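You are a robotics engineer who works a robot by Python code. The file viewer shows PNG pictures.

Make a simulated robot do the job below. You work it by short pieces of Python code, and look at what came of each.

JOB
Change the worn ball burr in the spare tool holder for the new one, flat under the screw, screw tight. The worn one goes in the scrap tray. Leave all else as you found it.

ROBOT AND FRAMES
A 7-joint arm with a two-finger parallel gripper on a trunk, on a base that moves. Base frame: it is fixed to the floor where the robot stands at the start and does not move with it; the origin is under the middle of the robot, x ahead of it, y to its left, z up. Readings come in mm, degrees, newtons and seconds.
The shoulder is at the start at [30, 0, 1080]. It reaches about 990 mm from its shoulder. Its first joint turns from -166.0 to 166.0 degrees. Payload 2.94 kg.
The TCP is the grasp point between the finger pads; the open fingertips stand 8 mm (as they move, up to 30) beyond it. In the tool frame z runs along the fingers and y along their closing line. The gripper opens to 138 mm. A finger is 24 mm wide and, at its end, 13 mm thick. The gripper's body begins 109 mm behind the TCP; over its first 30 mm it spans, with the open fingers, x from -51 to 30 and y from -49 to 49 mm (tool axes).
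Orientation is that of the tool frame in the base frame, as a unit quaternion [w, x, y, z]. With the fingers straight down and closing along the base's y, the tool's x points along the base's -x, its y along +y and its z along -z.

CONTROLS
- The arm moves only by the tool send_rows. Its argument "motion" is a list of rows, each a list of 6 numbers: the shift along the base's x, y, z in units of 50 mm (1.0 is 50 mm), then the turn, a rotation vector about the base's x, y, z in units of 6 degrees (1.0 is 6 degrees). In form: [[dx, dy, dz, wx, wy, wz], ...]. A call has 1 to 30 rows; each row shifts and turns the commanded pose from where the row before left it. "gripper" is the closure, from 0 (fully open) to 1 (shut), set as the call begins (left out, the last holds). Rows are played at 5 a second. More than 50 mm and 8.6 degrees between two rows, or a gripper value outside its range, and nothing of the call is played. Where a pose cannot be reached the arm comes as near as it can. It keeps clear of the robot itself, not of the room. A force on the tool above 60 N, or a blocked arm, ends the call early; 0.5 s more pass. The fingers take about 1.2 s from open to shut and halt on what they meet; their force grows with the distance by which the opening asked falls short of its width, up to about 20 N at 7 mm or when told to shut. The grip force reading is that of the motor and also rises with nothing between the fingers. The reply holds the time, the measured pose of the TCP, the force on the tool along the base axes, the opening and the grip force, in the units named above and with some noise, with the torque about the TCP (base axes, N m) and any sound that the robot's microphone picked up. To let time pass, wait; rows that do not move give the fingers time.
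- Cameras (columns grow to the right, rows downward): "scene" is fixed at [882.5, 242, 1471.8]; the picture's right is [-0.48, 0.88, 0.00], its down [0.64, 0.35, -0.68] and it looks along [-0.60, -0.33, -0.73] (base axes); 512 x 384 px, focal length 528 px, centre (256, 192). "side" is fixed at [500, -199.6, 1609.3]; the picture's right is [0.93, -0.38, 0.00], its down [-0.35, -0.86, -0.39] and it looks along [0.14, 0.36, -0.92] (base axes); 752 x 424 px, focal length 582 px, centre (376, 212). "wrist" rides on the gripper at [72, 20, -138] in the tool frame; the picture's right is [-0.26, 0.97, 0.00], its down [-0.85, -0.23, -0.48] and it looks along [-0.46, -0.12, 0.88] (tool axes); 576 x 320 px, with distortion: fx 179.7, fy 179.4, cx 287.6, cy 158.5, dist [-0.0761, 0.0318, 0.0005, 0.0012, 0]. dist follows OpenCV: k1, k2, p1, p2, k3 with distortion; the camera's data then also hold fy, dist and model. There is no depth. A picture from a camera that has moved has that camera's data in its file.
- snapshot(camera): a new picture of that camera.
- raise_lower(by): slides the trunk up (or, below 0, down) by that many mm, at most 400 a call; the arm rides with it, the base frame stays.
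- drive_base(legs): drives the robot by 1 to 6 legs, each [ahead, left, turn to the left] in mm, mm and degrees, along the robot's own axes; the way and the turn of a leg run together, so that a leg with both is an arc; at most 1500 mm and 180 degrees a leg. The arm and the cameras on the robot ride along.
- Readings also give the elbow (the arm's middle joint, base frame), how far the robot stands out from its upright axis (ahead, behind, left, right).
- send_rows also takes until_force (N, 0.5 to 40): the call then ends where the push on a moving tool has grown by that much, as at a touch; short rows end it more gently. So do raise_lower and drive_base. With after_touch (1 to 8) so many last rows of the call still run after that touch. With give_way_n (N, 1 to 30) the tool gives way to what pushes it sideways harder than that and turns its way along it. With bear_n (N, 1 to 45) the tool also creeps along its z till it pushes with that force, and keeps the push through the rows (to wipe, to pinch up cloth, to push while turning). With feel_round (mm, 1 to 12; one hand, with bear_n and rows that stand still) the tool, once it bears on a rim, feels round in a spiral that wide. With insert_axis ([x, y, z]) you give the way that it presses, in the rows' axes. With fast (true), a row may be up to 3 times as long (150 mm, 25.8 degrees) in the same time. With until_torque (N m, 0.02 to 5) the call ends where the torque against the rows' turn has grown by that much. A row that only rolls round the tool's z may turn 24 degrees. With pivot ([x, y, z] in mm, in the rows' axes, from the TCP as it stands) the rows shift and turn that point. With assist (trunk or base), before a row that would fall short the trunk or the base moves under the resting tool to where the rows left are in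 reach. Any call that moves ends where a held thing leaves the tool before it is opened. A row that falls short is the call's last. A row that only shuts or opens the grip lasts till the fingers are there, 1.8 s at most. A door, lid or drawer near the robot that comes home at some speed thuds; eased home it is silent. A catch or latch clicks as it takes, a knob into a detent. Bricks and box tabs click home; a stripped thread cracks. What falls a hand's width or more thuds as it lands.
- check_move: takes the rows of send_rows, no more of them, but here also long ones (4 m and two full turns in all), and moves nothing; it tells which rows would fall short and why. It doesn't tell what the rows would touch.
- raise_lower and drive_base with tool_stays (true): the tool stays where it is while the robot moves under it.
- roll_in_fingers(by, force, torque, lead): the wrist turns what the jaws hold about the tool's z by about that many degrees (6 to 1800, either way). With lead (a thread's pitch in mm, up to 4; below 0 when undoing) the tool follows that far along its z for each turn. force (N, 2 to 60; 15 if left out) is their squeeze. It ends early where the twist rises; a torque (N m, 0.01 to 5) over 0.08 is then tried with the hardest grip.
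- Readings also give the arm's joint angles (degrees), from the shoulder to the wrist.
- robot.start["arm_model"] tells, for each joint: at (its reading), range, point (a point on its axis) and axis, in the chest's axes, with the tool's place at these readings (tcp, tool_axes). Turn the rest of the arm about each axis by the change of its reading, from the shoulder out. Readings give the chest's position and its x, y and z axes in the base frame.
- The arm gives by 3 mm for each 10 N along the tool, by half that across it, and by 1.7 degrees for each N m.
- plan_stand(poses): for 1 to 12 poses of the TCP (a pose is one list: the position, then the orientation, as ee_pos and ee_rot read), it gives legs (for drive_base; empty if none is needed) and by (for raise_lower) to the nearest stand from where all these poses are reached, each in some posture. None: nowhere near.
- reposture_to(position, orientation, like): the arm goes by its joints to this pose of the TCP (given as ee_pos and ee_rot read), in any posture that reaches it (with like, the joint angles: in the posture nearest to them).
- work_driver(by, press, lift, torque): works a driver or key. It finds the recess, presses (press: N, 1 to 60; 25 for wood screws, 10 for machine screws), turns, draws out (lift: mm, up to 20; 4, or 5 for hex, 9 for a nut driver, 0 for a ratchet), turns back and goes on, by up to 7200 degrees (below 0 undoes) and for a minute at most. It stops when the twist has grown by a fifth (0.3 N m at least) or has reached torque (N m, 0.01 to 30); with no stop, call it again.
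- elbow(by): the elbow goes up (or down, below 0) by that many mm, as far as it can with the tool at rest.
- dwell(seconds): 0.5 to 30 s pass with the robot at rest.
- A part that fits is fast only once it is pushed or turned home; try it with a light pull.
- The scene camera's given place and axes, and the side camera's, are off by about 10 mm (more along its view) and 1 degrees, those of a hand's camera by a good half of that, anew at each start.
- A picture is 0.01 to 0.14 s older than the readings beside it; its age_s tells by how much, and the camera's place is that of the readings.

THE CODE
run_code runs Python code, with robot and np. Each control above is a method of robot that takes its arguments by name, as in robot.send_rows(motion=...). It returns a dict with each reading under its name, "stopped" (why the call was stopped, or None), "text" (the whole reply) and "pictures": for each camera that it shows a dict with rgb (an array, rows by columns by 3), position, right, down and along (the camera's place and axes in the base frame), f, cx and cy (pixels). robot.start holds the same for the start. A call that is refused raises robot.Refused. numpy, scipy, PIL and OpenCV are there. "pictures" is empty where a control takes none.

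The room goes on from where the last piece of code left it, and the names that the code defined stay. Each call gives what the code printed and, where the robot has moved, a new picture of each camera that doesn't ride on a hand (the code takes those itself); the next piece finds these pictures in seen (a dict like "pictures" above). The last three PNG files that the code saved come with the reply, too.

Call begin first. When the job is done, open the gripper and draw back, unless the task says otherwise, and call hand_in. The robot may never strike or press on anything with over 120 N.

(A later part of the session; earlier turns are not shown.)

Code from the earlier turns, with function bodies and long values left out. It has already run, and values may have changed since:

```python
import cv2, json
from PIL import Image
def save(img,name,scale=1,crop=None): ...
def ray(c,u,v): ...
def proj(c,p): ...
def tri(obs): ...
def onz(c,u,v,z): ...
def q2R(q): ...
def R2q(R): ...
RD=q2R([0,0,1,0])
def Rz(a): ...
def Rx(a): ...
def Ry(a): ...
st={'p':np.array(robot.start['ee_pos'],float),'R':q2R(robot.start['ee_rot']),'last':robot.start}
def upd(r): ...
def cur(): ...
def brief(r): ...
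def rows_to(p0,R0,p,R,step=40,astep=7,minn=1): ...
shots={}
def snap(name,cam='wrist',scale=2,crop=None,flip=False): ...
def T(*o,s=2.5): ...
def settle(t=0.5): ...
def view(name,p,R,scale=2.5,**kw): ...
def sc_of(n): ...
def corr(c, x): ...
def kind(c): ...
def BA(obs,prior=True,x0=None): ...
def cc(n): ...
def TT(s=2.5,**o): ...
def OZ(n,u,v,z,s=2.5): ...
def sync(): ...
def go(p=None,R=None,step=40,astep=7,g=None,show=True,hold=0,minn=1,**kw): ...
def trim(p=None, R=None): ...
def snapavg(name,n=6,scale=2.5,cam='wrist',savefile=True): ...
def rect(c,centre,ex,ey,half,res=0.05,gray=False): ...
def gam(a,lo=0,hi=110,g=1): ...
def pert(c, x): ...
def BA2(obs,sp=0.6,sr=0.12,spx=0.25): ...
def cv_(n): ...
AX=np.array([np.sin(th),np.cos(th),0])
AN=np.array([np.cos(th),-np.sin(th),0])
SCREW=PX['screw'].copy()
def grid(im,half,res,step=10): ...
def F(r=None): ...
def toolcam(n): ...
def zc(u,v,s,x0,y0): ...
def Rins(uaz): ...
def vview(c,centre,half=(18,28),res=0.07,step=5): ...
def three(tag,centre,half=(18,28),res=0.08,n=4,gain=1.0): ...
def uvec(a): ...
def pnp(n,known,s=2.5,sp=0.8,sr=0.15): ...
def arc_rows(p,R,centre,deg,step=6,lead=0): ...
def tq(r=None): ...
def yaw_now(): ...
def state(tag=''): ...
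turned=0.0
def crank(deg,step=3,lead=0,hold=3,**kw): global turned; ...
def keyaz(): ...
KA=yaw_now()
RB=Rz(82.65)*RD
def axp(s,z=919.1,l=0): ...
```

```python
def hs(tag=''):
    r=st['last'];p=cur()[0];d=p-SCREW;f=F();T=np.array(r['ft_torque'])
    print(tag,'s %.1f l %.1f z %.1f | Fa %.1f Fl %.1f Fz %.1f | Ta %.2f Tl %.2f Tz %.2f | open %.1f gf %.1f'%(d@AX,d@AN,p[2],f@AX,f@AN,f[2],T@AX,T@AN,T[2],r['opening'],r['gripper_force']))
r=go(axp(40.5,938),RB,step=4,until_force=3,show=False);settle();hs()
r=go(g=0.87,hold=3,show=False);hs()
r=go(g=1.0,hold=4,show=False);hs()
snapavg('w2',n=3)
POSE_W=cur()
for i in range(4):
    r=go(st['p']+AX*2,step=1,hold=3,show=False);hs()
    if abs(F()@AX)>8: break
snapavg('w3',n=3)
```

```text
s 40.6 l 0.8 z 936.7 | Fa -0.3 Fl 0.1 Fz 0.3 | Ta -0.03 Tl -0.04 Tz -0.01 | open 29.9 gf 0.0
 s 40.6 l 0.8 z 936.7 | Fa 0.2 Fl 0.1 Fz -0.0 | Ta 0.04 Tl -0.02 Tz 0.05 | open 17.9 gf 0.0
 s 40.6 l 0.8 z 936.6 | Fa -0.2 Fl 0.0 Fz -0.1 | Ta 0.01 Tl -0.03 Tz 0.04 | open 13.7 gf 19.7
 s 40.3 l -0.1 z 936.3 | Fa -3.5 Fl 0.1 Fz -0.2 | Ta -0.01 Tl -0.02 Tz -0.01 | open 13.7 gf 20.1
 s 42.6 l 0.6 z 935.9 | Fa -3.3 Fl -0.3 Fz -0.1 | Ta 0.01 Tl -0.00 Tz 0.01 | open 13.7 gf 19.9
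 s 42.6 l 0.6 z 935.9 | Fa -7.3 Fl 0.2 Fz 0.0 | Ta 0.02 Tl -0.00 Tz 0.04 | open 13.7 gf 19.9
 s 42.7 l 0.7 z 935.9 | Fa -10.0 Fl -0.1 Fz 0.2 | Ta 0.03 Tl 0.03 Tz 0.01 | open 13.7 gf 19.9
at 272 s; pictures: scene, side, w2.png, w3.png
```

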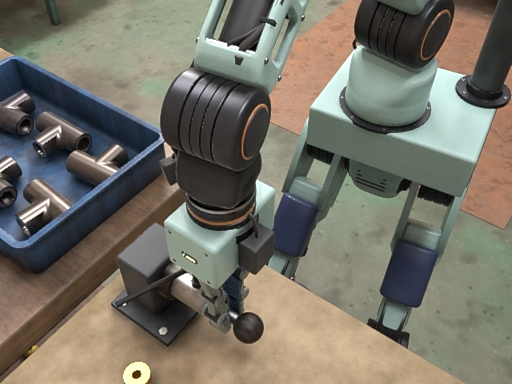

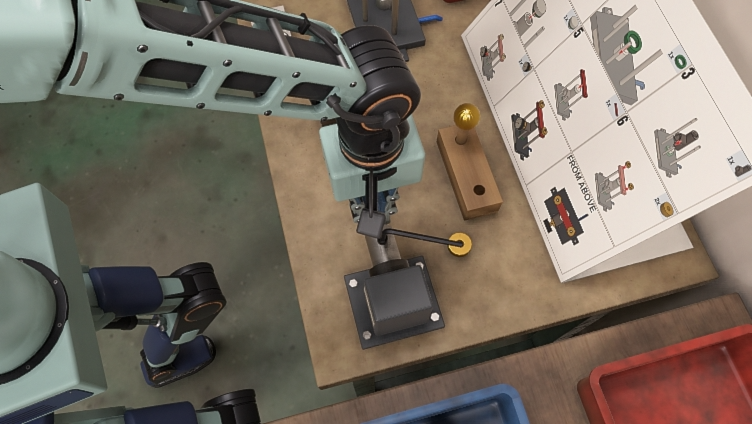

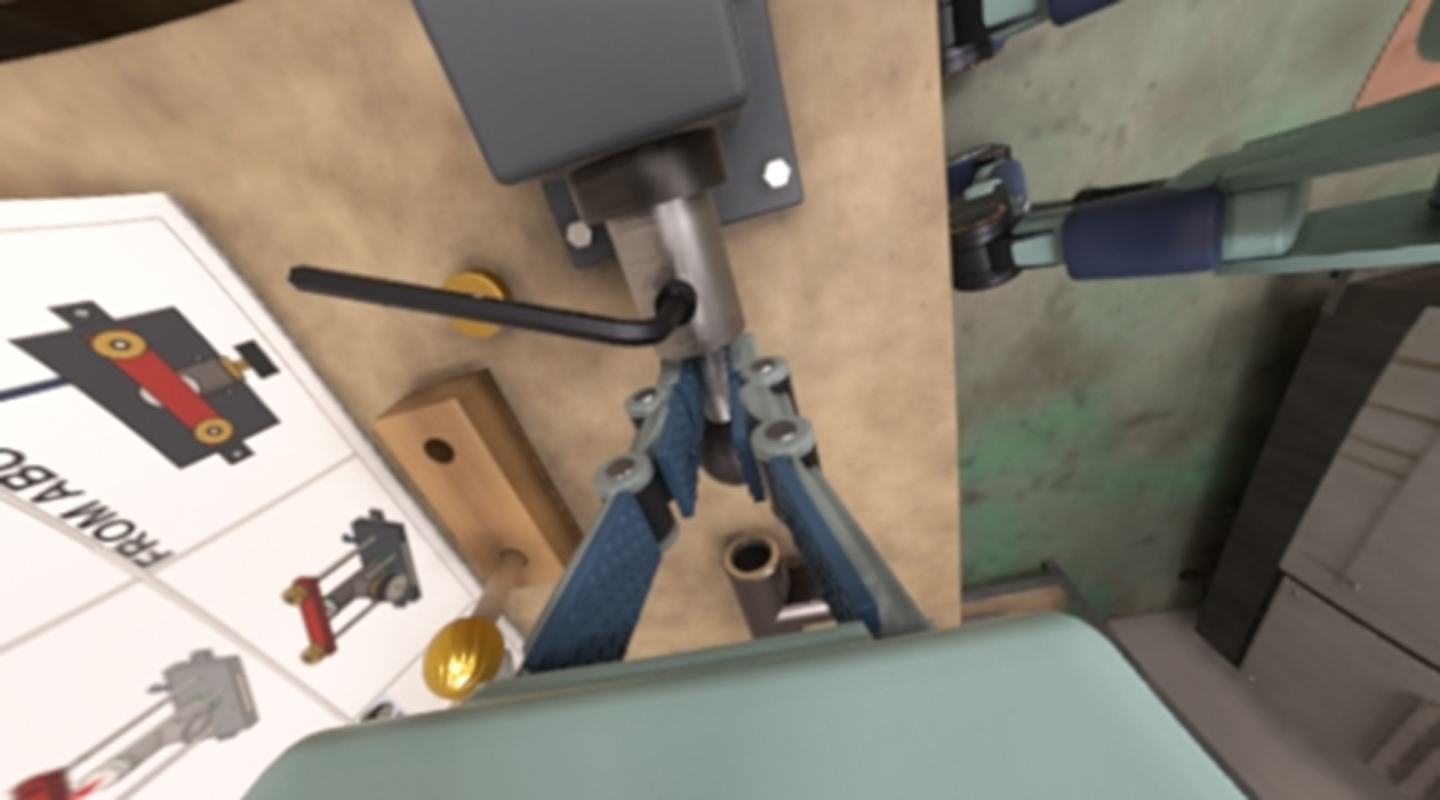

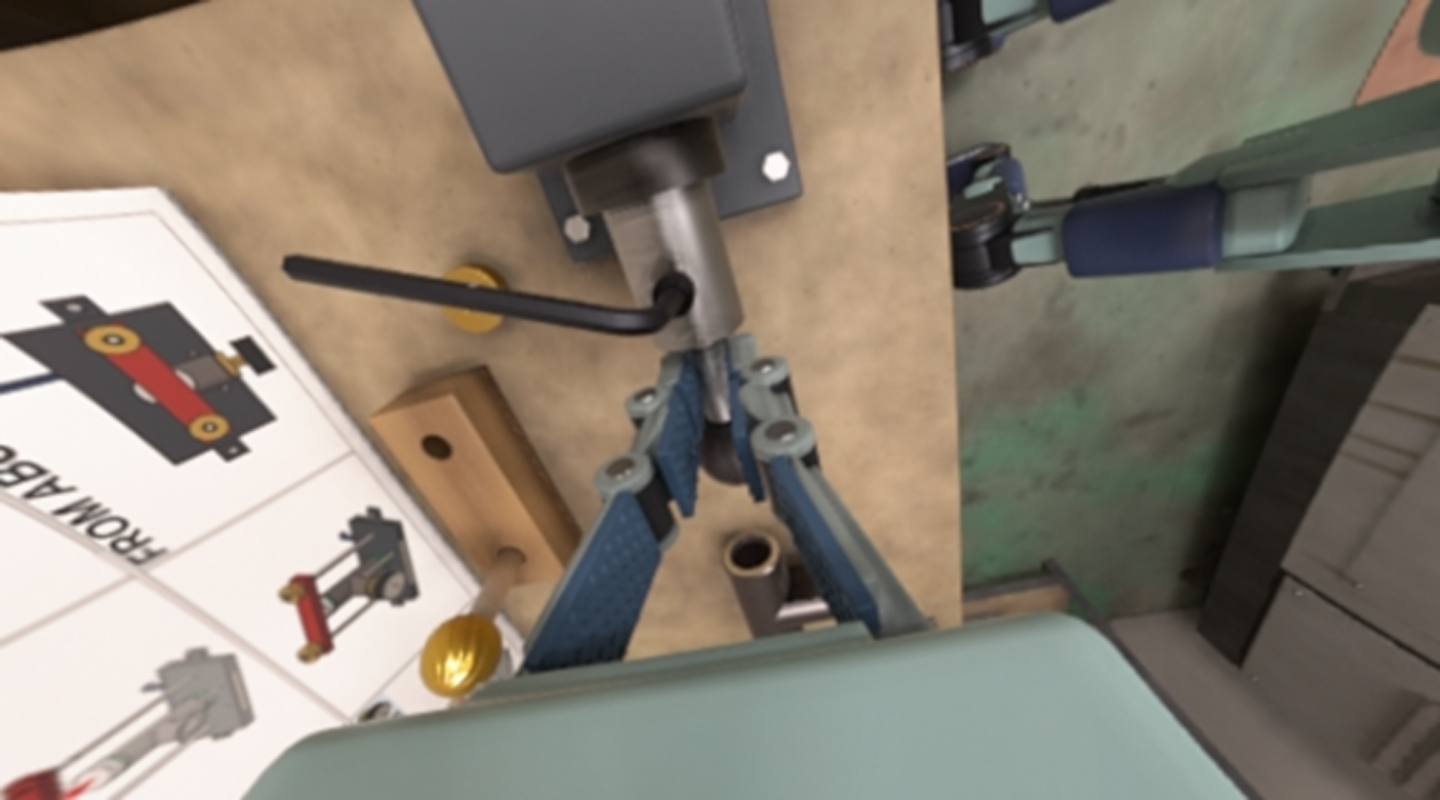

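```python
for i in range(9):
    r=go(st['p']-AX*1.7,step=1,hold=3,show=False);hs()
    snapavg('w4_%d'%i,n=2,savefile=False)
    if F()@AX>7: break
def shift(a,b,box):
    x0,y0,x1,y1=box
    A=cv2.cvtColor(shots[a]['rgb'],cv2.COLOR_RGB2GRAY).astype(np.float32);B=cv2.cvtColor(shots[b]['rgb'],cv2.COLOR_RGB2GRAY).astype(np.float32)
    T_=A[y0:y1,x0:x1];m=12
    res=cv2.matchTemplate(B[y0-m:y1+m,x0-m:x1+m],T_,cv2.TM_CCOEFF_NORMED);_,_,_,loc=cv2.minMaxLoc(res)
    W=np.array([[1,0,x0+loc[0]-m],[0,1,y0+loc[1]-m]],np.float32)
    _,W=cv2.findTransformECC(T_,B,W,cv2.MOTION_TRANSLATION,(3,50,1e-5),None,1)
    return W[:,2]-[x0,y0]
for n in ['w3']+['w4_%d'%j for j in range(i+1)]:
    print(n,shift('w2',n,(298,58,324,86)),shift('w2',n,(278,165,300,198)))
```

```text
s 42.7 l 0.6 z 935.9 | Fa -7.6 Fl 0.2 Fz -0.2 | Ta 0.02 Tl 0.08 Tz 0.03 | open 13.7 gf 19.9
 s 42.7 l 0.6 z 935.9 | Fa -4.6 Fl 0.8 Fz -0.0 | Ta -0.03 Tl 0.03 Tz 0.09 | open 13.7 gf 20.1
 s 42.6 l 0.5 z 935.9 | Fa -2.5 Fl 1.2 Fz 0.2 | Ta -0.04 Tl 0.06 Tz 0.01 | open 13.7 gf 19.7
 s 40.4 l 0.5 z 935.9 | Fa 0.7 Fl 0.9 Fz 0.2 | Ta -0.01 Tl -0.02 Tz 0.02 | open 13.7 gf 20.2
 s 40.3 l 0.4 z 935.9 | Fa -0.2 Fl 0.8 Fz 0.1 | Ta 0.01 Tl -0.00 Tz 0.00 | open 13.7 gf 19.9
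 s 39.1 l 0.1 z 936.3 | Fa 2.8 Fl 0.8 Fz 0.1 | Ta 0.00 Tl 0.02 Tz 0.02 | open 13.7 gf 19.2
 s 39.0 l 0.1 z 936.5 | Fa 4.7 Fl -0.2 Fz -1.7 | Ta 0.03 Tl 0.17 Tz -0.03 | open 13.7 gf 19.6
 s 38.9 l 0.2 z 936.6 | Fa 8.9 Fl -1.3 Fz -0.1 | Ta -0.00 Tl 0.14 Tz -0.04 | open 13.7 gf 19.9
w3 [-0.48 -2.75] [ 0.01 -0.02]
w4_0 [-0.43 -2.75] [ 0.   -0.03]
w4_1 [-0.38 -2.74] [ 0.01 -0.02]
w4_2 [-0.32 -2.68] [-0.01 -0.  ]
w4_3 [-0.4  -0.79] [-0.01  0.01]
w4_4 [-0.33 -0.67] [-0.01  0.01]
w4_5 [-0.2   0.31] [0.01 0.01]
w4_6 [-0.27  0.1 ] [0.02 0.02]
w4_7 [-0.23  0.06] [0.01 0.01]
at 281 s; pictures: scene, side
```

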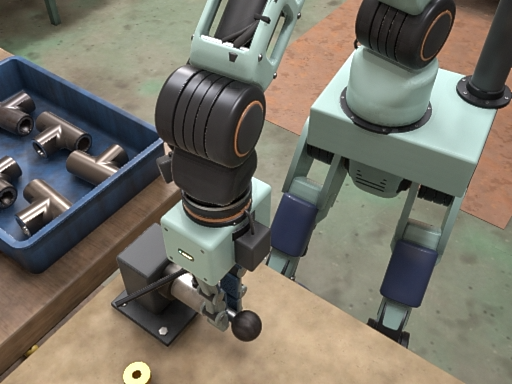

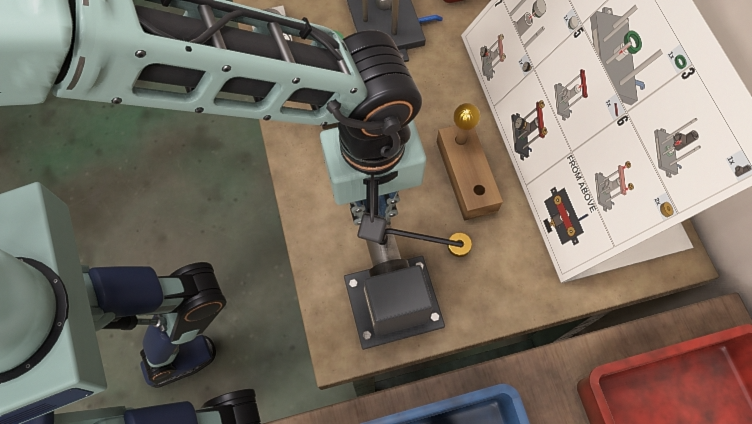

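```python
r=go(st['p']+AX*4.5,step=1.5,hold=3,show=False);hs()
r=go(g=0.8,hold=3,show=False);hs()
sync()
r=go(st['p']+[0,0,95],step=10,until_force=4,show=False)
KA=-30.5
pc=SCREW+uvec(KA)*60
view('m11',[pc[0],pc[1],1028],Rz(KA)*RD,step=20)
```

```text
s 39.1 l 0.2 z 936.2 | Fa 0.7 Fl 0.1 Fz -0.7 | Ta 0.02 Tl 0.03 Tz -0.01 | open 13.7 gf 19.9
 s 39.6 l 0.4 z 937.5 | Fa 0.3 Fl 0.0 Fz -0.6 | Ta 0.02 Tl 0.04 Tz -0.03 | open 28.1 gf 0.0
m11 [645.6, -2.1, 1026.6] [0.0, 0.26, 0.966, -0.002] [7.9, 23.1, -5.8, 89.8, 2.3, 67.3, 16.2]
at 292 s; pictures: scene, side, m11.png
```

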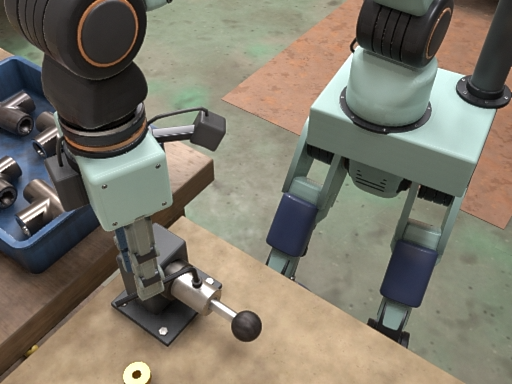

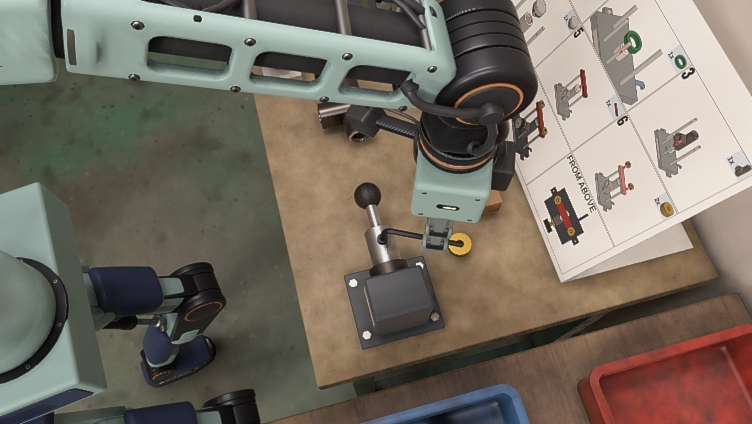

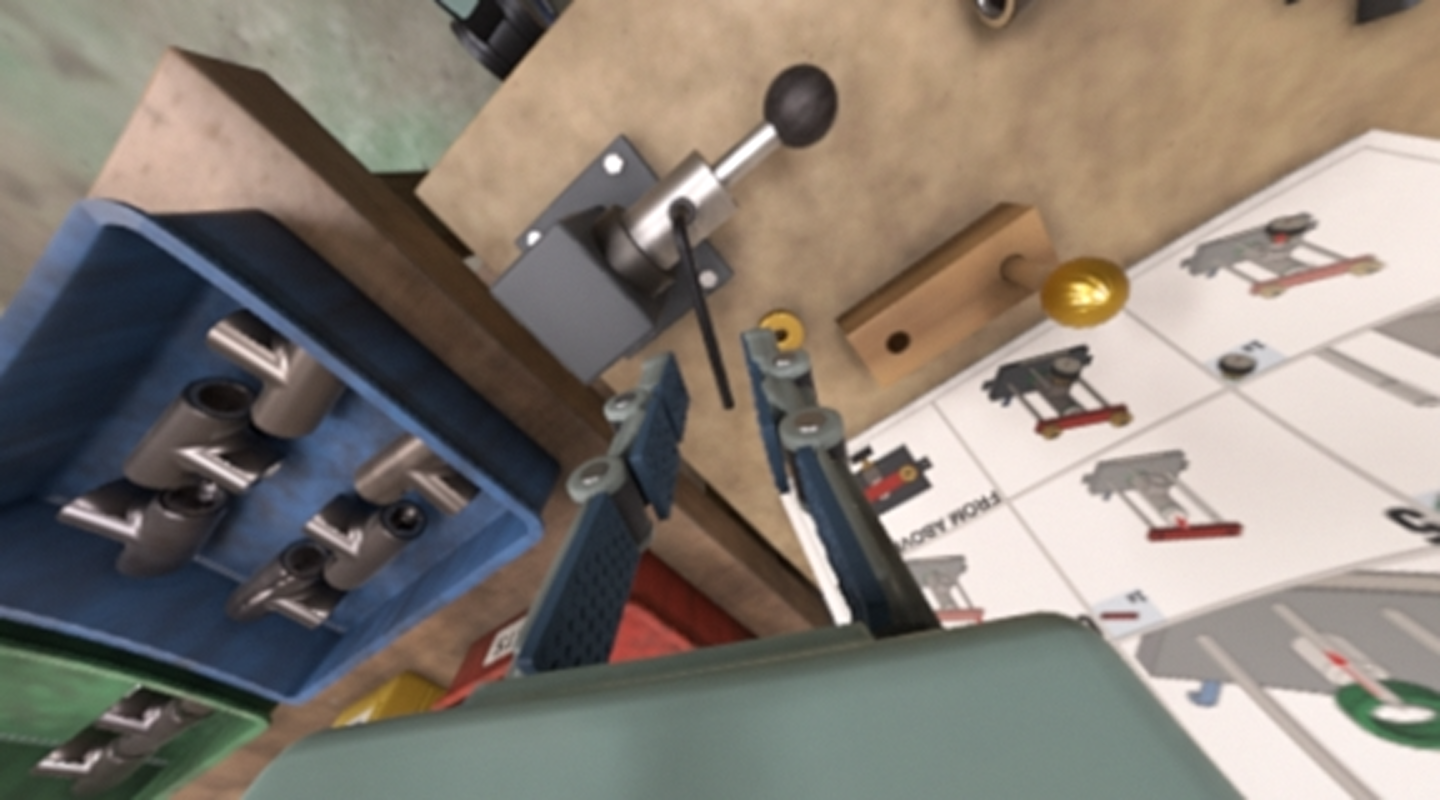

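```python
def grip_key(z):
    r=go([st['p'][0],st['p'][1],z],step=5,until_force=3,show=False)
    if r['stopped']: state('blocked');return False
    r=go(g=0.93,hold=3,show=False)
    r=go(g=1.0,hold=4,show=False);state('grip')
    sync();return 5<r['opening']<7.5
def release_key(dz=35):
    go(g=0.92,hold=3,show=False);go(g=0.8,hold=3,show=False)
    sync();return go(st['p']+[0,0,dz],step=6,until_force=3,show=False)
def stroke(total,inc=20,lead=1.5):
    done=0
    while abs(done)<abs(total)-1e-6:
        d=np.sign(total)*min(inc,abs(total)-abs(done))
        r=crank(d,4,lead=lead,hold=3);done+=d;state('%.1f'%turned)
        if abs(tq())>0.35 or r['stopped'] or np.linalg.norm(F())>14 or abs(r['joint angles'][6])>163: return False
        u=uvec(keyaz());fr=F()@u
        if abs(fr)>3: go(st['p']+u*np.clip(fr/5,-1,1),show=False)
    return True
ok=grip_key(993.5)
if ok: ok=stroke(180)
print(ok)
if ok:
    KA=yaw_now();release_key()
    for a in [60,120,180]: go(None,Rz(KA-a)*RD,astep=8,show=False)
    snapavg('m12',n=2)
```

```text
grip az -31.1 yaw -30.6 r 59.9 z 991.0 | Fr -0.1 Ft -0.0 Fz -0.1 | Tr 0.01 Tt 0.03 Tz 0.00 | tq -0.00 | open 5.9 gf 19.4 J7 16
478.0 az -10.9 yaw -10.4 r 58.5 z 990.8 | Fr -2.5 Ft 0.6 Fz 0.3 | Tr -0.02 Tt 0.02 Tz -0.10 | tq -0.06 | open 5.9 gf 18.3 J7 0
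498.0 az 9.9 yaw 9.8 r 58.8 z 992.9 | Fr -2.3 Ft -1.1 Fz -0.0 | Tr -0.03 Tt 0.02 Tz 0.01 | tq -0.06 | open 5.9 gf 18.8 J7 -16
518.0 az 29.3 yaw 29.2 r 60.0 z 990.7 | Fr -4.0 Ft -0.9 Fz 0.0 | Tr -0.04 Tt 0.07 Tz -0.02 | tq -0.07 | open 5.9 gf 18.6 J7 -32
538.0 az 48.0 yaw 49.4 r 59.3 z 992.1 | Fr -2.0 Ft -0.6 Fz 1.2 | Tr -0.06 Tt 0.14 Tz -0.04 | tq -0.07 | open 5.9 gf 19.0 J7 -50
558.0 az 69.4 yaw 69.5 r 58.0 z 992.0 | Fr -2.6 Ft -0.1 Fz 0.6 | Tr -0.10 Tt 0.11 Tz -0.04 | tq -0.05 | open 5.9 gf 19.1 J7 -67
578.0 az 88.6 yaw 89.0 r 57.4 z 994.3 | Fr -2.7 Ft 0.5 Fz 0.1 | Tr 0.01 Tt 0.09 Tz -0.10 | tq -0.07 | open 5.9 gf 18.6 J7 -86
598.0 az 109.2 yaw 109.4 r 57.8 z 992.3 | Fr -4.2 Ft 1.7 Fz -0.1 | Tr -0.00 Tt 0.05 Tz -0.18 | tq -0.08 | open 5.9 gf 19.0 J7 -107
618.0 az 129.1 yaw 129.2 r 57.0 z 992.6 | Fr -1.5 Ft 1.2 Fz -0.2 | Tr 0.02 Tt -0.01 Tz -0.15 | tq -0.08 | open 5.9 gf 18.5 J7 -129
638.0 az 148.4 yaw 149.3 r 57.5 z 993.1 | Fr -1.9 Ft 2.0 Fz 0.5 | Tr -0.02 Tt 0.05 Tz -0.17 | tq -0.06 | open 5.9 gf 18.8 J7 -151
True
at 323 s; pictures: scene, side, m12.png
```

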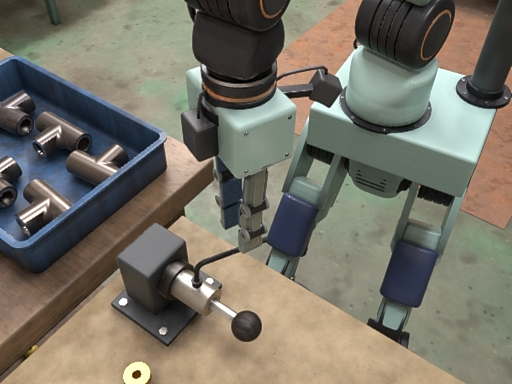

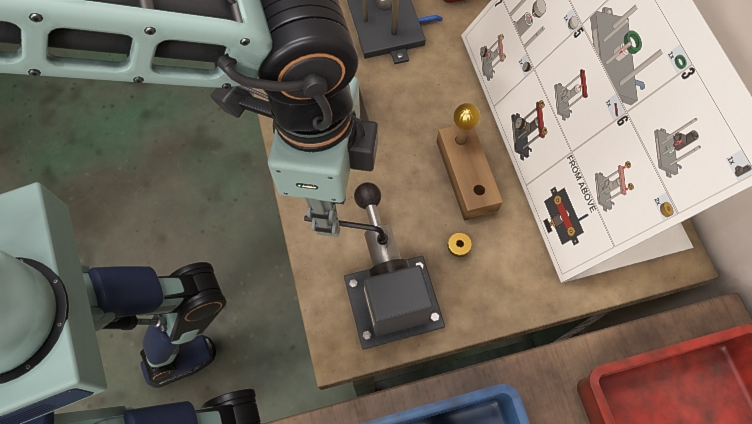

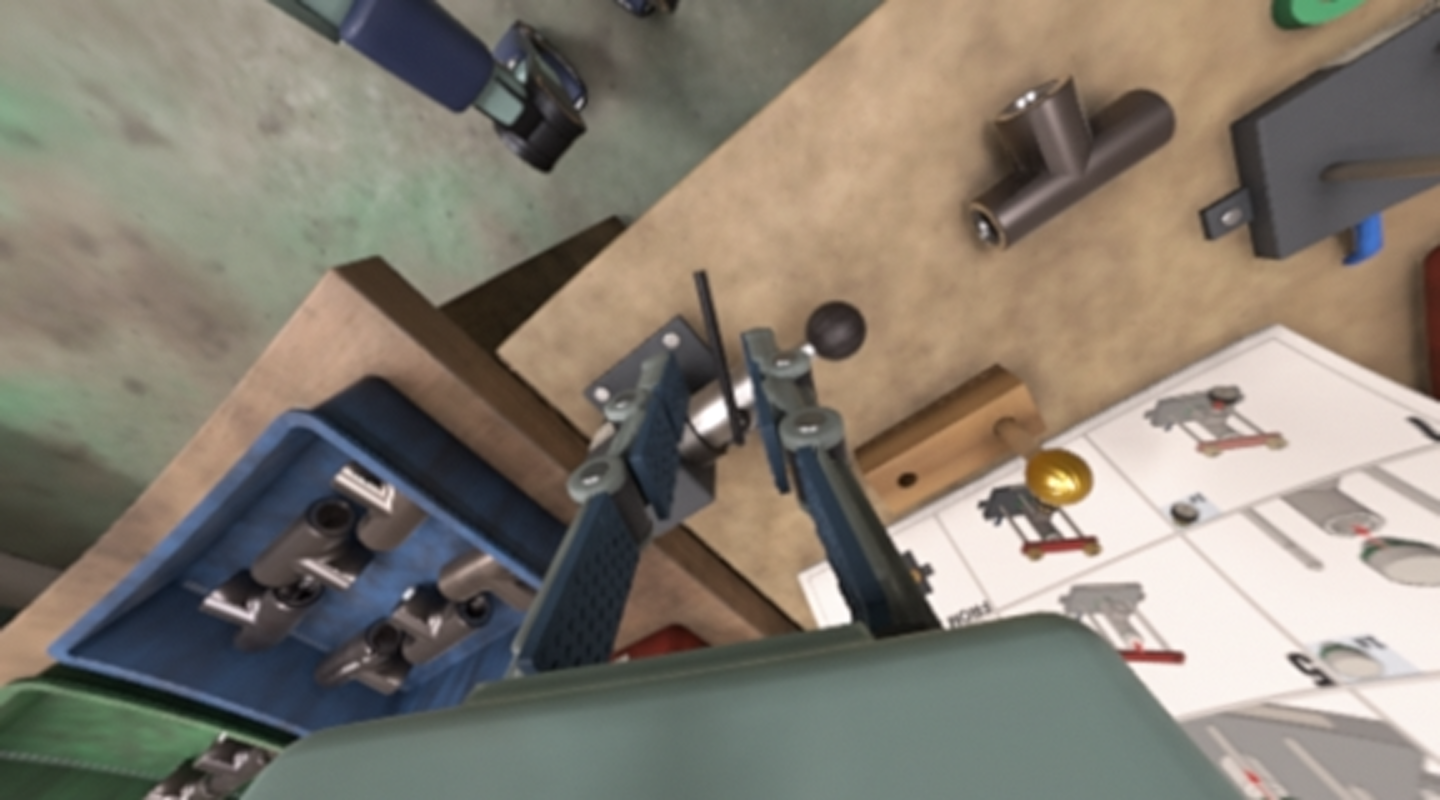

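```python
pc=SCREW+uvec(keyaz())*59
go([pc[0],pc[1],st['p'][2]],show=False)
ok=grip_key(993)
if ok: ok=stroke(170)
print(ok)
KA2=keyaz()
release_key(45)
c=snapavg('m13scene',cam='scene',n=5,savefile=False)
ims=[vview(cc(n),SCREW+[0,0,5],(12,18),0.05)[0] for n in ['scene0','i4scene','m13scene']]
Image.fromarray(np.hstack(ims)).save('three.png')
```

```text
grip az 148.4 yaw -30.6 r 57.8 z 992.9 | Fr -0.3 Ft 1.1 Fz 0.2 | Tr 0.05 Tt -0.03 Tz -0.18 | tq -0.12 | open 6.1 gf 18.8 J7 26
658.0 az 167.5 yaw -10.8 r 58.9 z 993.9 | Fr -0.7 Ft 2.0 Fz -0.3 | Tr 0.08 Tt -0.02 Tz -0.25 | tq -0.13 | open 6.1 gf 19.0 J7 3
678.0 az -172.5 yaw 9.2 r 60.5 z 992.9 | Fr -0.7 Ft 2.7 Fz 0.0 | Tr 0.04 Tt -0.09 Tz -0.22 | tq -0.06 | open 6.1 gf 19.0 J7 -19
698.0 az -152.3 yaw 29.0 r 57.9 z 992.4 | Fr 1.6 Ft 3.7 Fz 0.7 | Tr 0.09 Tt -0.16 Tz -0.29 | tq -0.07 | open 6.1 gf 19.3 J7 -40
718.0 az -132.8 yaw 48.8 r 59.3 z 994.4 | Fr 2.5 Ft 3.9 Fz 0.5 | Tr 0.05 Tt -0.19 Tz -0.28 | tq -0.05 | open 6.4 gf 19.6 J7 -61
738.0 az -112.9 yaw 69.2 r 60.1 z 993.7 | Fr 4.5 Ft 3.6 Fz 2.0 | Tr 0.08 Tt -0.04 Tz -0.28 | tq -0.06 | open 6.4 gf 18.9 J7 -81
758.0 az -91.8 yaw 89.0 r 58.7 z 994.5 | Fr 5.2 Ft 1.9 Fz 1.6 | Tr 0.03 Tt -0.25 Tz -0.21 | tq -0.10 | open 5.8 gf 18.9 J7 -99
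778.0 az -70.6 yaw 109.5 r 60.0 z 994.1 | Fr 3.5 Ft 0.9 Fz 1.3 | Tr -0.01 Tt -0.13 Tz -0.09 | tq -0.04 | open 5.8 gf 18.9 J7 -116
798.0 az -52.0 yaw 129.4 r 59.7 z 994.1 | Fr 4.7 Ft -0.1 Fz 3.5 | Tr -0.04 Tt -0.07 Tz -0.04 | tq -0.05 | open 5.8 gf 18.6 J7 -133
808.0 az -41.5 yaw 139.1 r 60.5 z 995.1 | Fr 2.1 Ft -0.3 Fz 2.2 | Tr -0.03 Tt 0.01 Tz -0.06 | tq -0.08 | open 5.8 gf 18.8 J7 -140
True
at 349 s; pictures: scene, side, three.png
```

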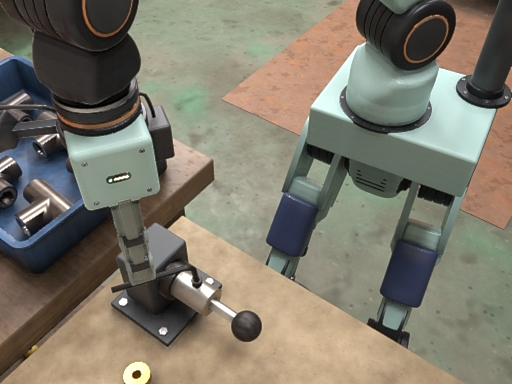

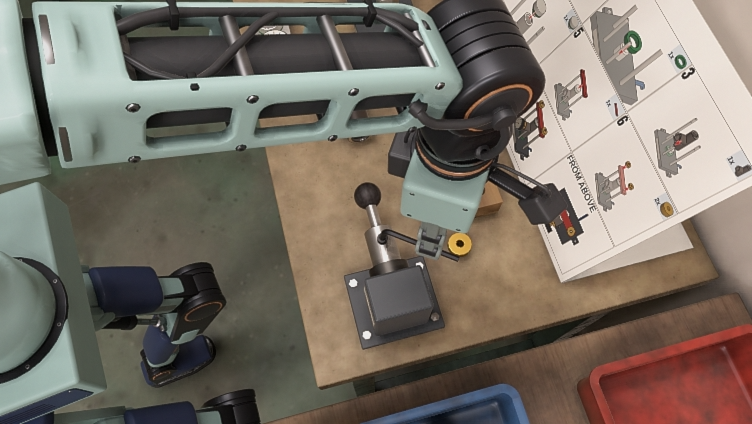

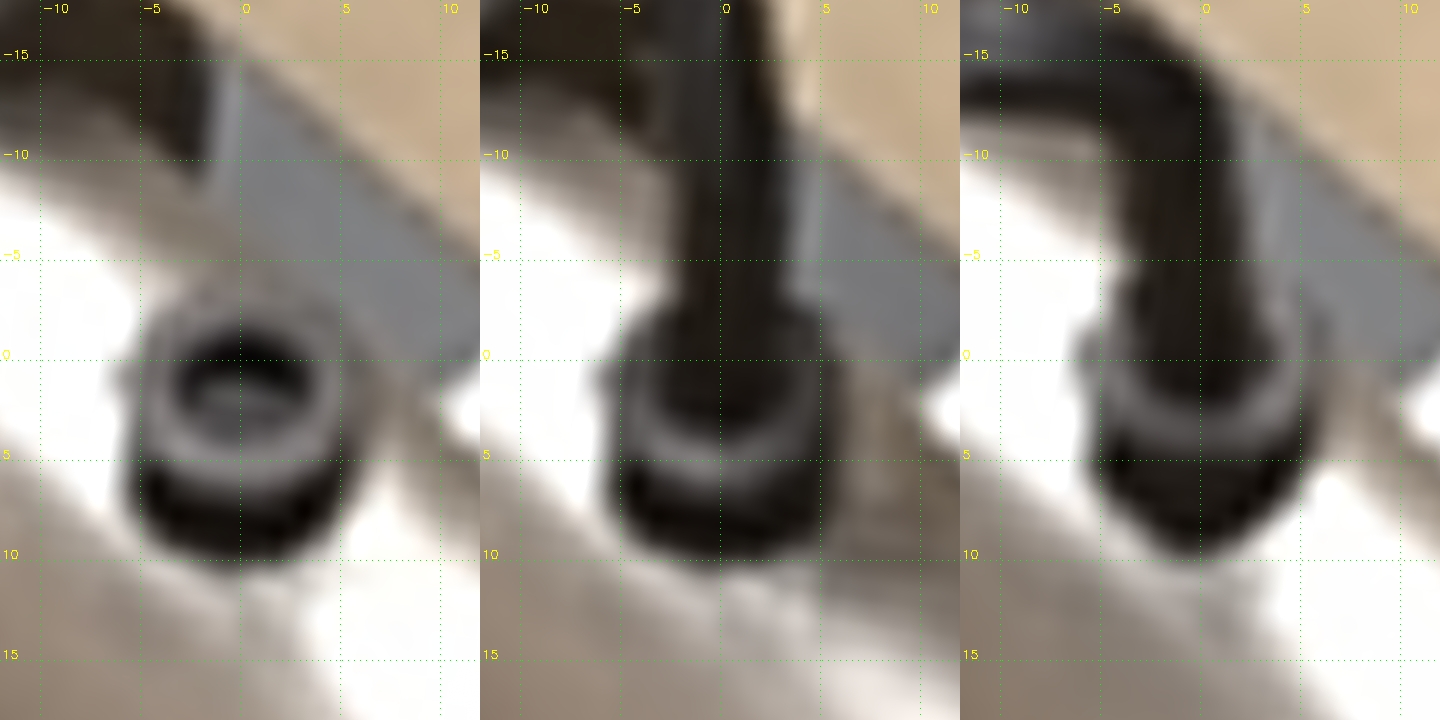

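```python
sync()
go(axp(40,1035),RB,step=20,show=False)
go(axp(40.5,965),RB,step=10,until_force=4,show=False)
r=go(axp(40.5,937.5),RB,step=4,until_force=3,show=False);settle();hs()
r=go(g=0.87,hold=3,show=False)
r=go(g=1.0,hold=4,show=False);hs()
snapavg('w5',n=3,savefile=False)
for i in range(8):
    r=go(st['p']+AX*2.5,step=1.25,hold=3,show=False);hs()
    if abs(F()@AX)>8: break
snapavg('w6',n=3)
```

```text
s 41.5 l 0.2 z 937.2 | Fa 0.1 Fl -0.0 Fz -0.1 | Ta 0.01 Tl -0.00 Tz -0.01 | open 27.9 gf 0.0
 s 41.5 l 0.2 z 937.1 | Fa -0.1 Fl 0.1 Fz 0.0 | Ta -0.02 Tl 0.01 Tz 0.01 | open 13.3 gf 19.7
 s 42.2 l 0.2 z 937.1 | Fa -3.8 Fl 0.5 Fz 0.1 | Ta -0.01 Tl -0.03 Tz 0.09 | open 13.3 gf 20.0
 s 45.0 l 1.5 z 935.4 | Fa -1.2 Fl -0.0 Fz 0.1 | Ta 0.02 Tl -0.14 Tz 0.01 | open 13.3 gf 19.5
 s 47.6 l 0.5 z 935.6 | Fa -1.4 Fl 0.8 Fz 2.5 | Ta 0.00 Tl -0.23 Tz 0.04 | open 13.3 gf 20.2
 s 49.3 l -0.4 z 936.5 | Fa -1.1 Fl 1.8 Fz -0.2 | Ta -0.05 Tl -0.16 Tz 0.05 | open 13.3 gf 20.0
 s 52.0 l 1.3 z 937.3 | Fa -0.2 Fl 0.0 Fz -0.4 | Ta 0.01 Tl 0.07 Tz -0.04 | open 13.3 gf 19.8
 s 56.1 l 1.3 z 936.7 | Fa -0.0 Fl -0.4 Fz -0.4 | Ta -0.02 Tl -0.02 Tz -0.06 | open 13.3 gf 20.2
 s 56.5 l 0.7 z 936.3 | Fa -0.3 Fl 1.1 Fz -0.6 | Ta -0.00 Tl -0.01 Tz 0.07 | open 13.3 gf 20.1
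 s 59.7 l 0.7 z 937.3 | Fa -0.5 Fl 1.1 Fz 0.2 | Ta -0.01 Tl -0.04 Tz 0.04 | open 13.3 gf 20.0
at 370 s; pictures: scene, side, w6.png
```

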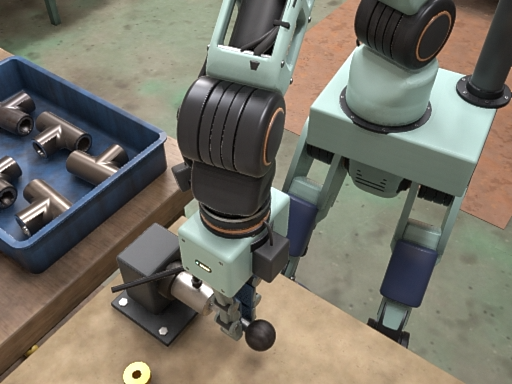

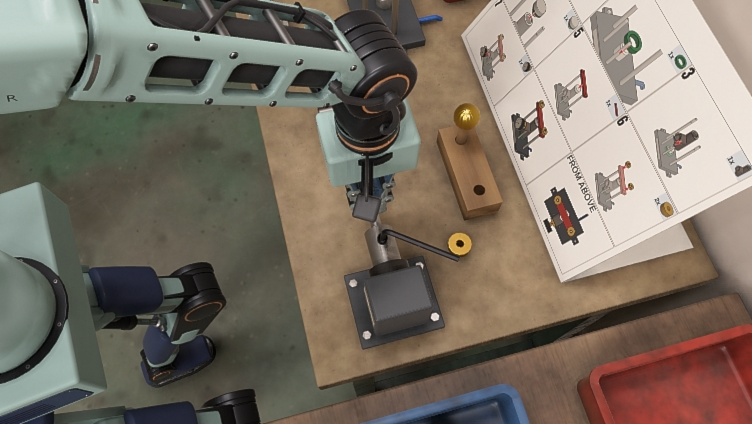

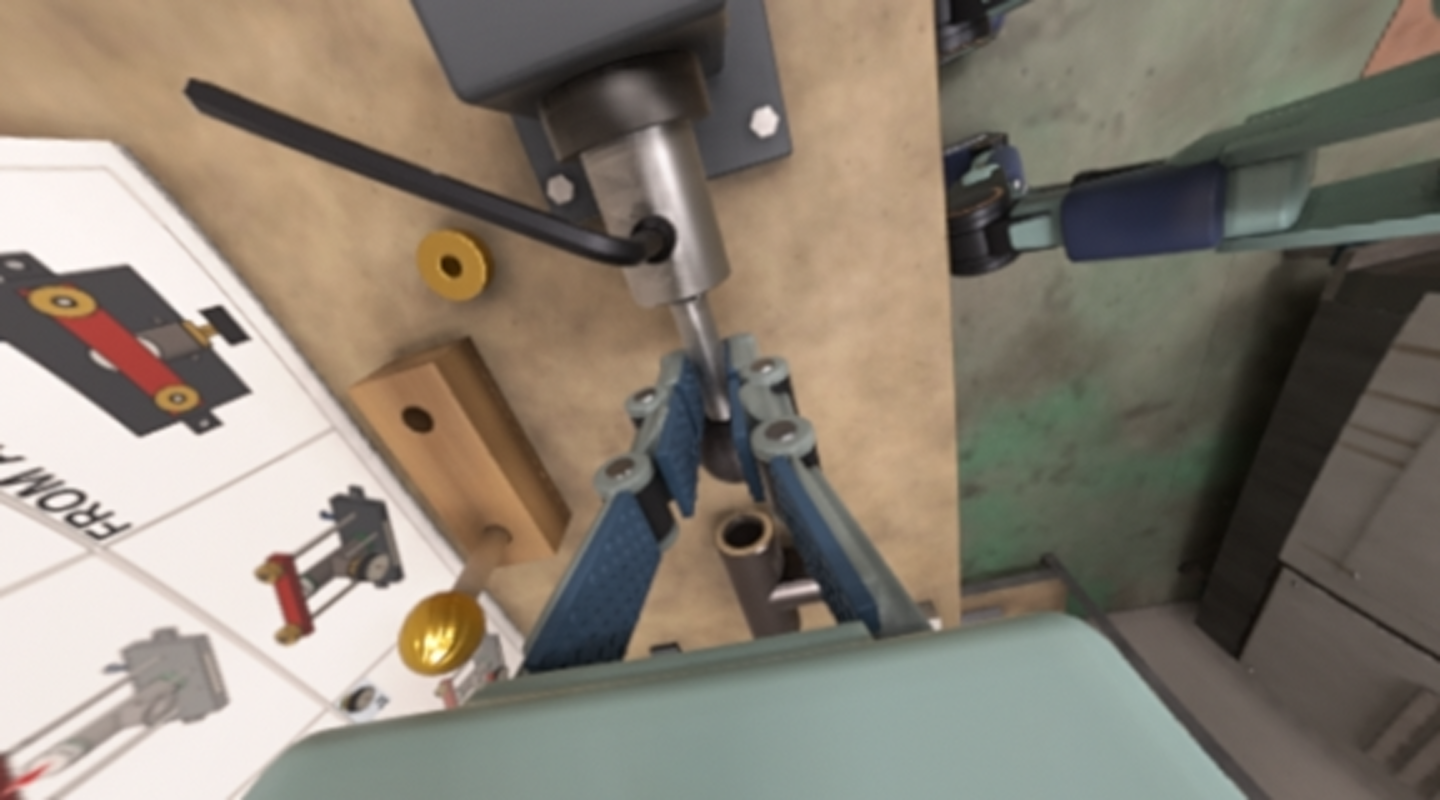

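```python
for i in range(6):
    r=go(st['p']+AX*5,step=1.7,hold=3,show=False);hs()
    snapavg('w7_%d'%i,n=3,savefile=False)
    if np.linalg.norm(F())>8: break
save(np.hstack([shots['w7_%d'%j]['rgb'][50:200,235:315] for j in [1,3,5]]),'kk.png',6)
```

```text
s 65.6 l 1.1 z 935.6 | Fa -0.0 Fl 0.9 Fz -0.5 | Ta -0.02 Tl -0.05 Tz 0.05 | open 13.3 gf 19.8
 s 70.9 l 0.4 z 937.1 | Fa -0.6 Fl 1.2 Fz 0.2 | Ta 0.01 Tl -0.03 Tz 0.12 | open 13.3 gf 20.1
 s 75.3 l 1.2 z 936.7 | Fa -0.2 Fl 0.4 Fz -0.0 | Ta -0.03 Tl -0.06 Tz 0.07 | open 13.3 gf 19.8
 s 80.3 l -1.6 z 936.1 | Fa 0.4 Fl -0.1 Fz 0.1 | Ta -0.00 Tl -0.03 Tz 0.01 | open 13.3 gf 20.2
 s 86.4 l 0.7 z 937.4 | Fa -0.2 Fl -0.6 Fz -0.4 | Ta 0.04 Tl -0.03 Tz 0.01 | open 13.3 gf 20.1
 s 91.5 l -0.1 z 936.8 | Fa -0.0 Fl -0.3 Fz -0.1 | Ta 0.01 Tl -0.06 Tz 0.01 | open 13.3 gf 20.2
at 378 s; pictures: scene, side, kk.png
```

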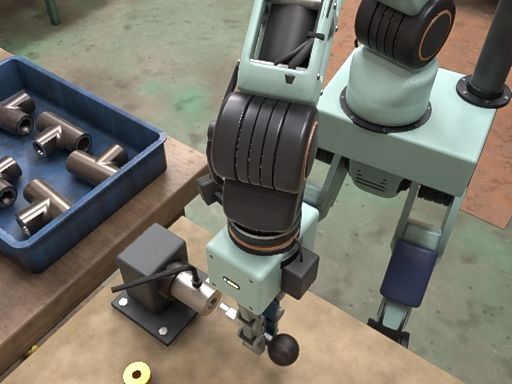

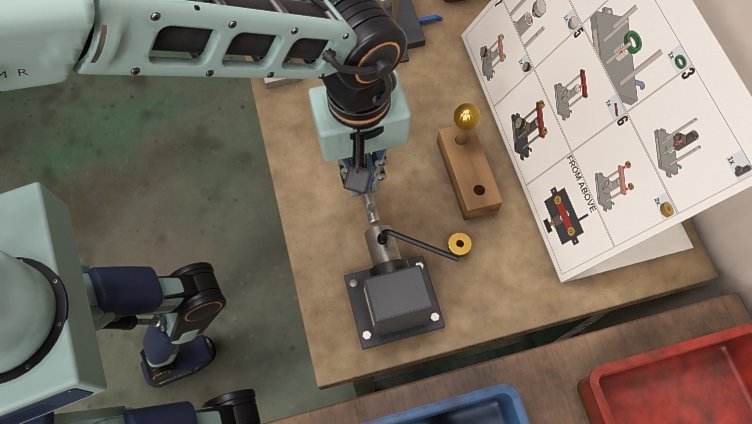

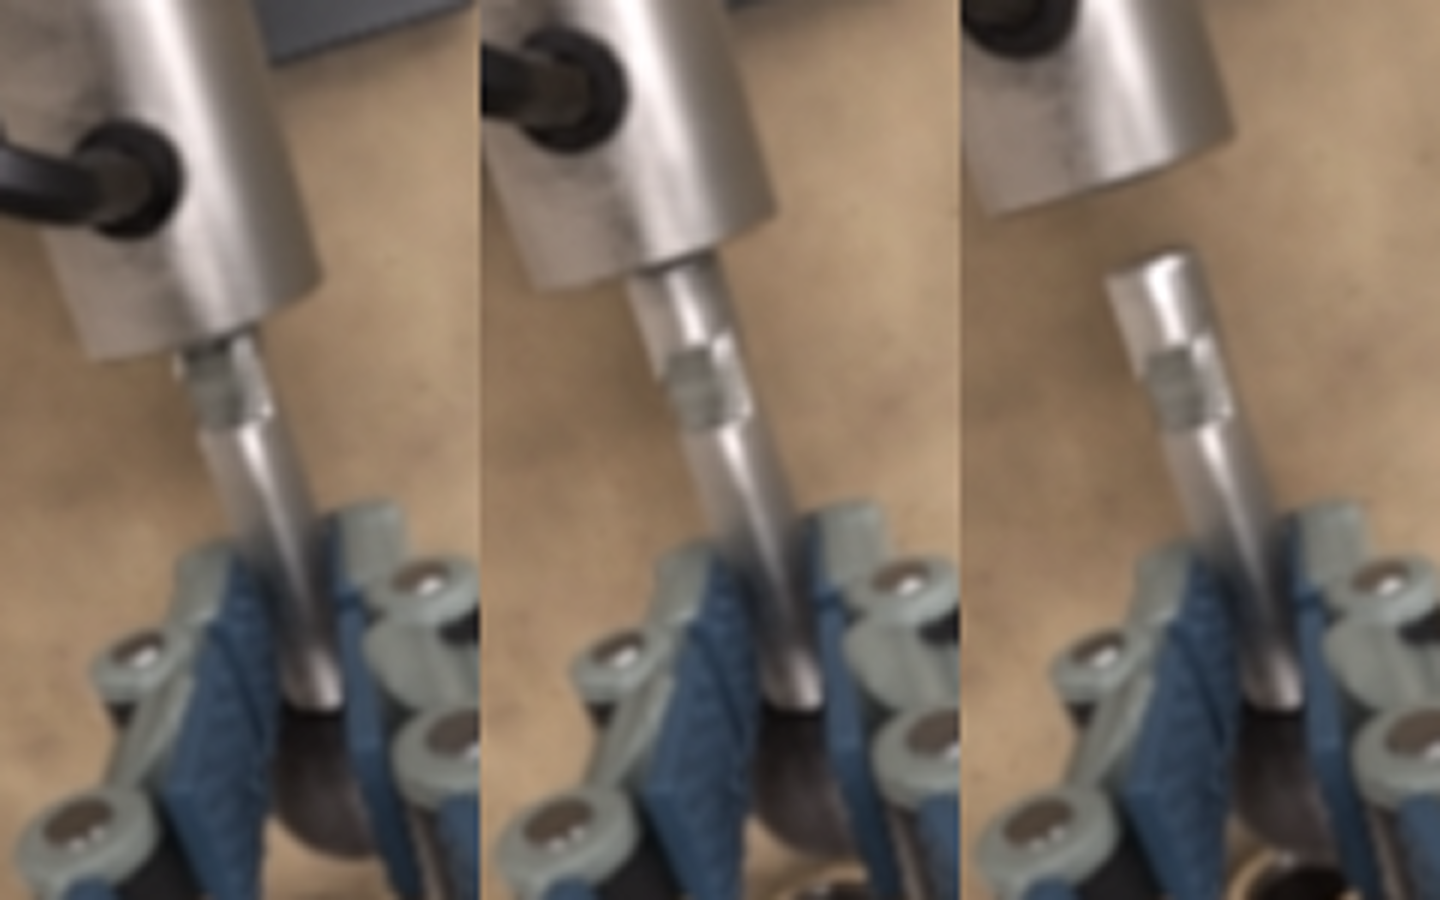

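```python
snapavg('wref',n=8,savefile=False);snapavg('wrefscene',cam='scene',n=5,savefile=False);snapavg('wrefside',cam='side',n=5,savefile=False)
POSE_WOUT=cur()
ims=[grid(rect(cc('wref'),axp(55),AX,AN,(55,22),0.08),(55,22),0.08,5),grid(rect(cc('wrefside'),axp(55),AX,AN,(55,22),0.08),(55,22),0.08,5)]
Image.fromarray(np.vstack(ims)).save('r1.png')
r=go(st['p']+AX*10+[0,0,60],step=10,show=False)
r=go([640,150,1100],RB,step=25)
print('tray',OZ('b1',838,490,905),OZ('b1',969,487,905),OZ('b1',850,612,905),OZ('b1',957,603,905))
print('tray',OZ('c6',750,365,905),OZ('c6',863,422,905),OZ('c6',682,490,905),OZ('c6',772,513,905))
```

```text
t 382.1 pos [640.9, 149.9, 1100.4] rot [0.001, -0.659, 0.752, 0.001] F [-0.2, -1.2, -3.0] T [-0.02, -0.03, 0.03] open 13.3 gf 20.2 stop None
tray [827.3  389.24 905.  ] [864.22 526.34 905.  ] [1034.43  375.15  905.  ] [1059.17  511.    905.  ]
tray [839.12 378.88 905.  ] [875.3  522.54 905.  ] [1033.37  373.26  905.  ] [1053.02  498.11  905.  ]
at 382 s; pictures: scene, side, r1.png
```

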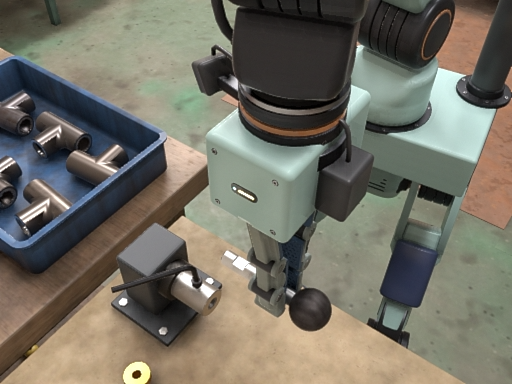

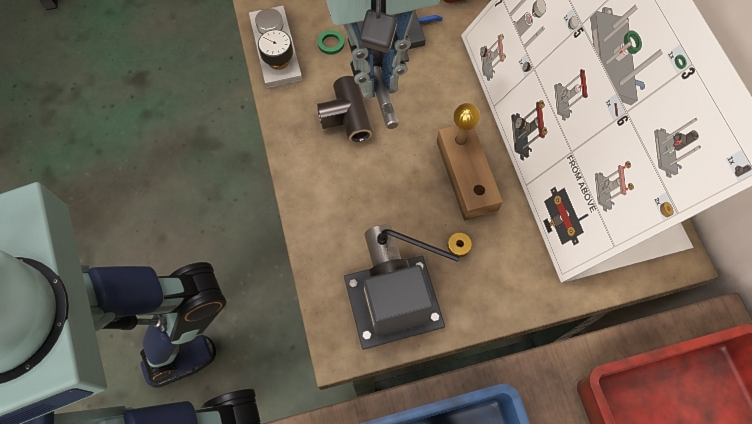

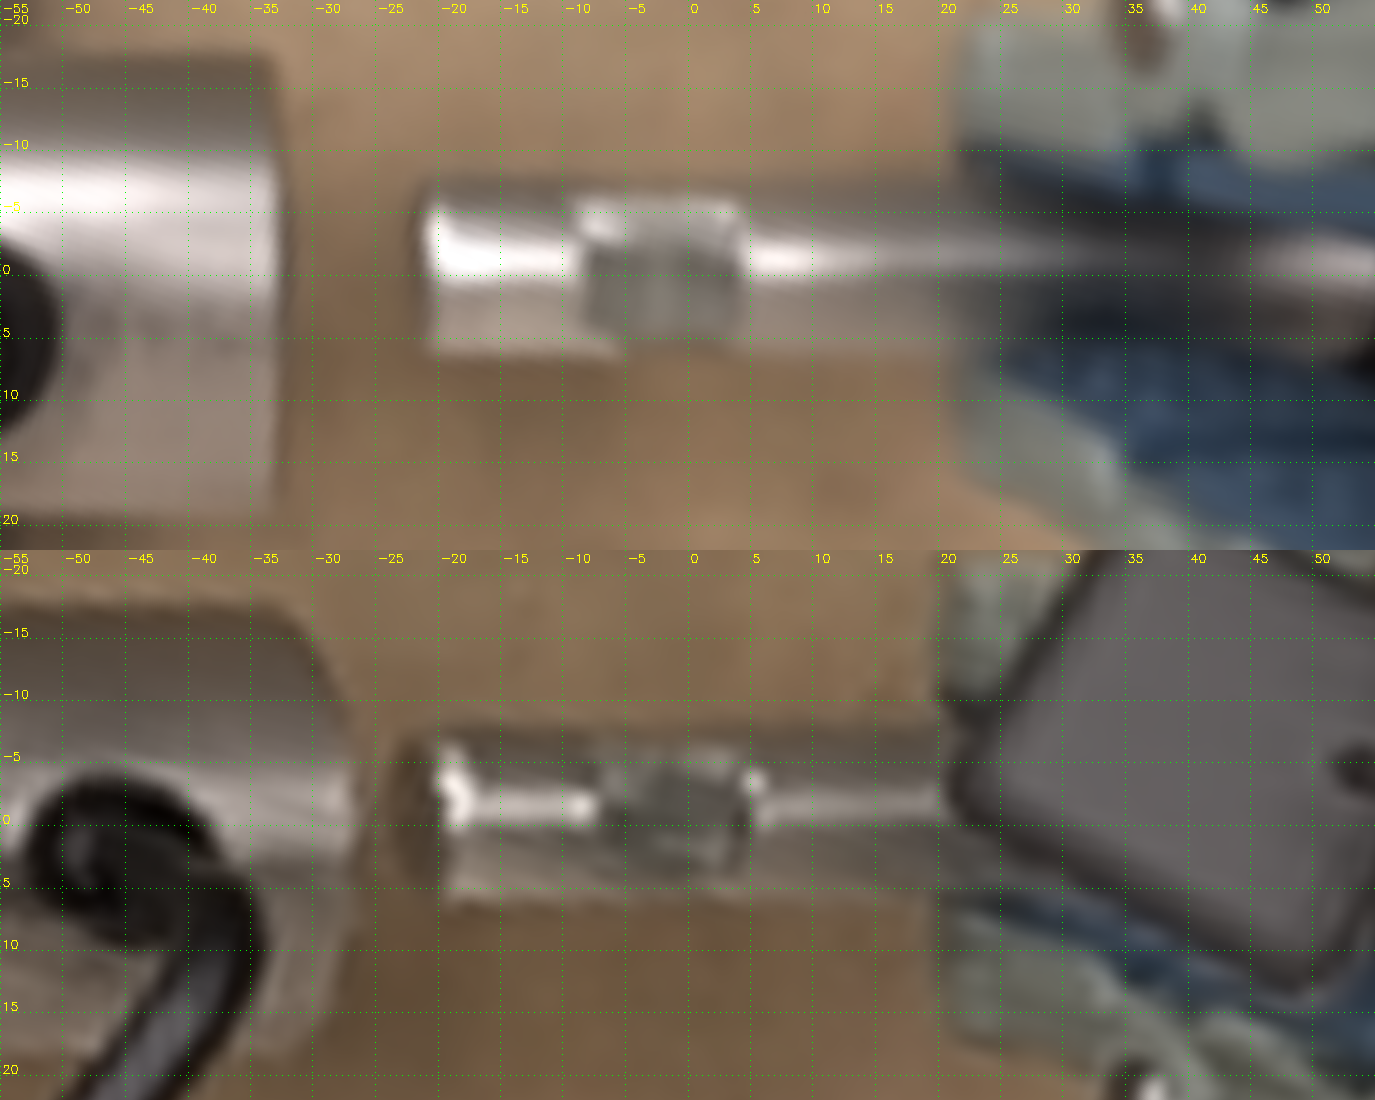

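```python
r=go([640,130,1130],RB,step=25,show=False)
r=upd(robot.drive_base(legs=[[85,320,0]]));print(r['text']);sync()
Rt=Rz(83)*RD
print(robot.check_move(motion=rows_to(st['p'],st['R'],[860,450,1100],Rt)+[[1.1,0,-1.5,0,0,0],[0,0,-2.6,0,0,0]])['text'])
snapavg('t1',n=2)
```

```text
time: 386.1
ee_pos: [728.9, 443.7, 1127.2]
ee_rot: [0.0, -0.658, 0.753, 0.001]
wrist_force: [-0.8, 0.5, -2.7]
ft_torque: [-0.06, 0.03, 0.0]
opening: 13.3
gripper_force: 20.3
joint angles: [16.8, 18.9, 26.1, 81.1, -8.1, 81.8, -73.2]
elbow: [379.6, 392.1, 1415.2]
trunk travel left (down, up): [-305.0, 149.0]
robot x, y, heading: [207.1, 423.6, -0.3]
stands out: [573.0, 283.0, 283.0, 283.0]
chest position: [207.1, 421.9, 1085.0]
chest axes: [[1.0, -0.0047, -0.0003], [0.0047, 1.0, -0.0004], [0.0003, 0.0004, 1.0]]
stops so far: 1
every row is in reach
at 386 s; pictures: scene, side, t1.png
```

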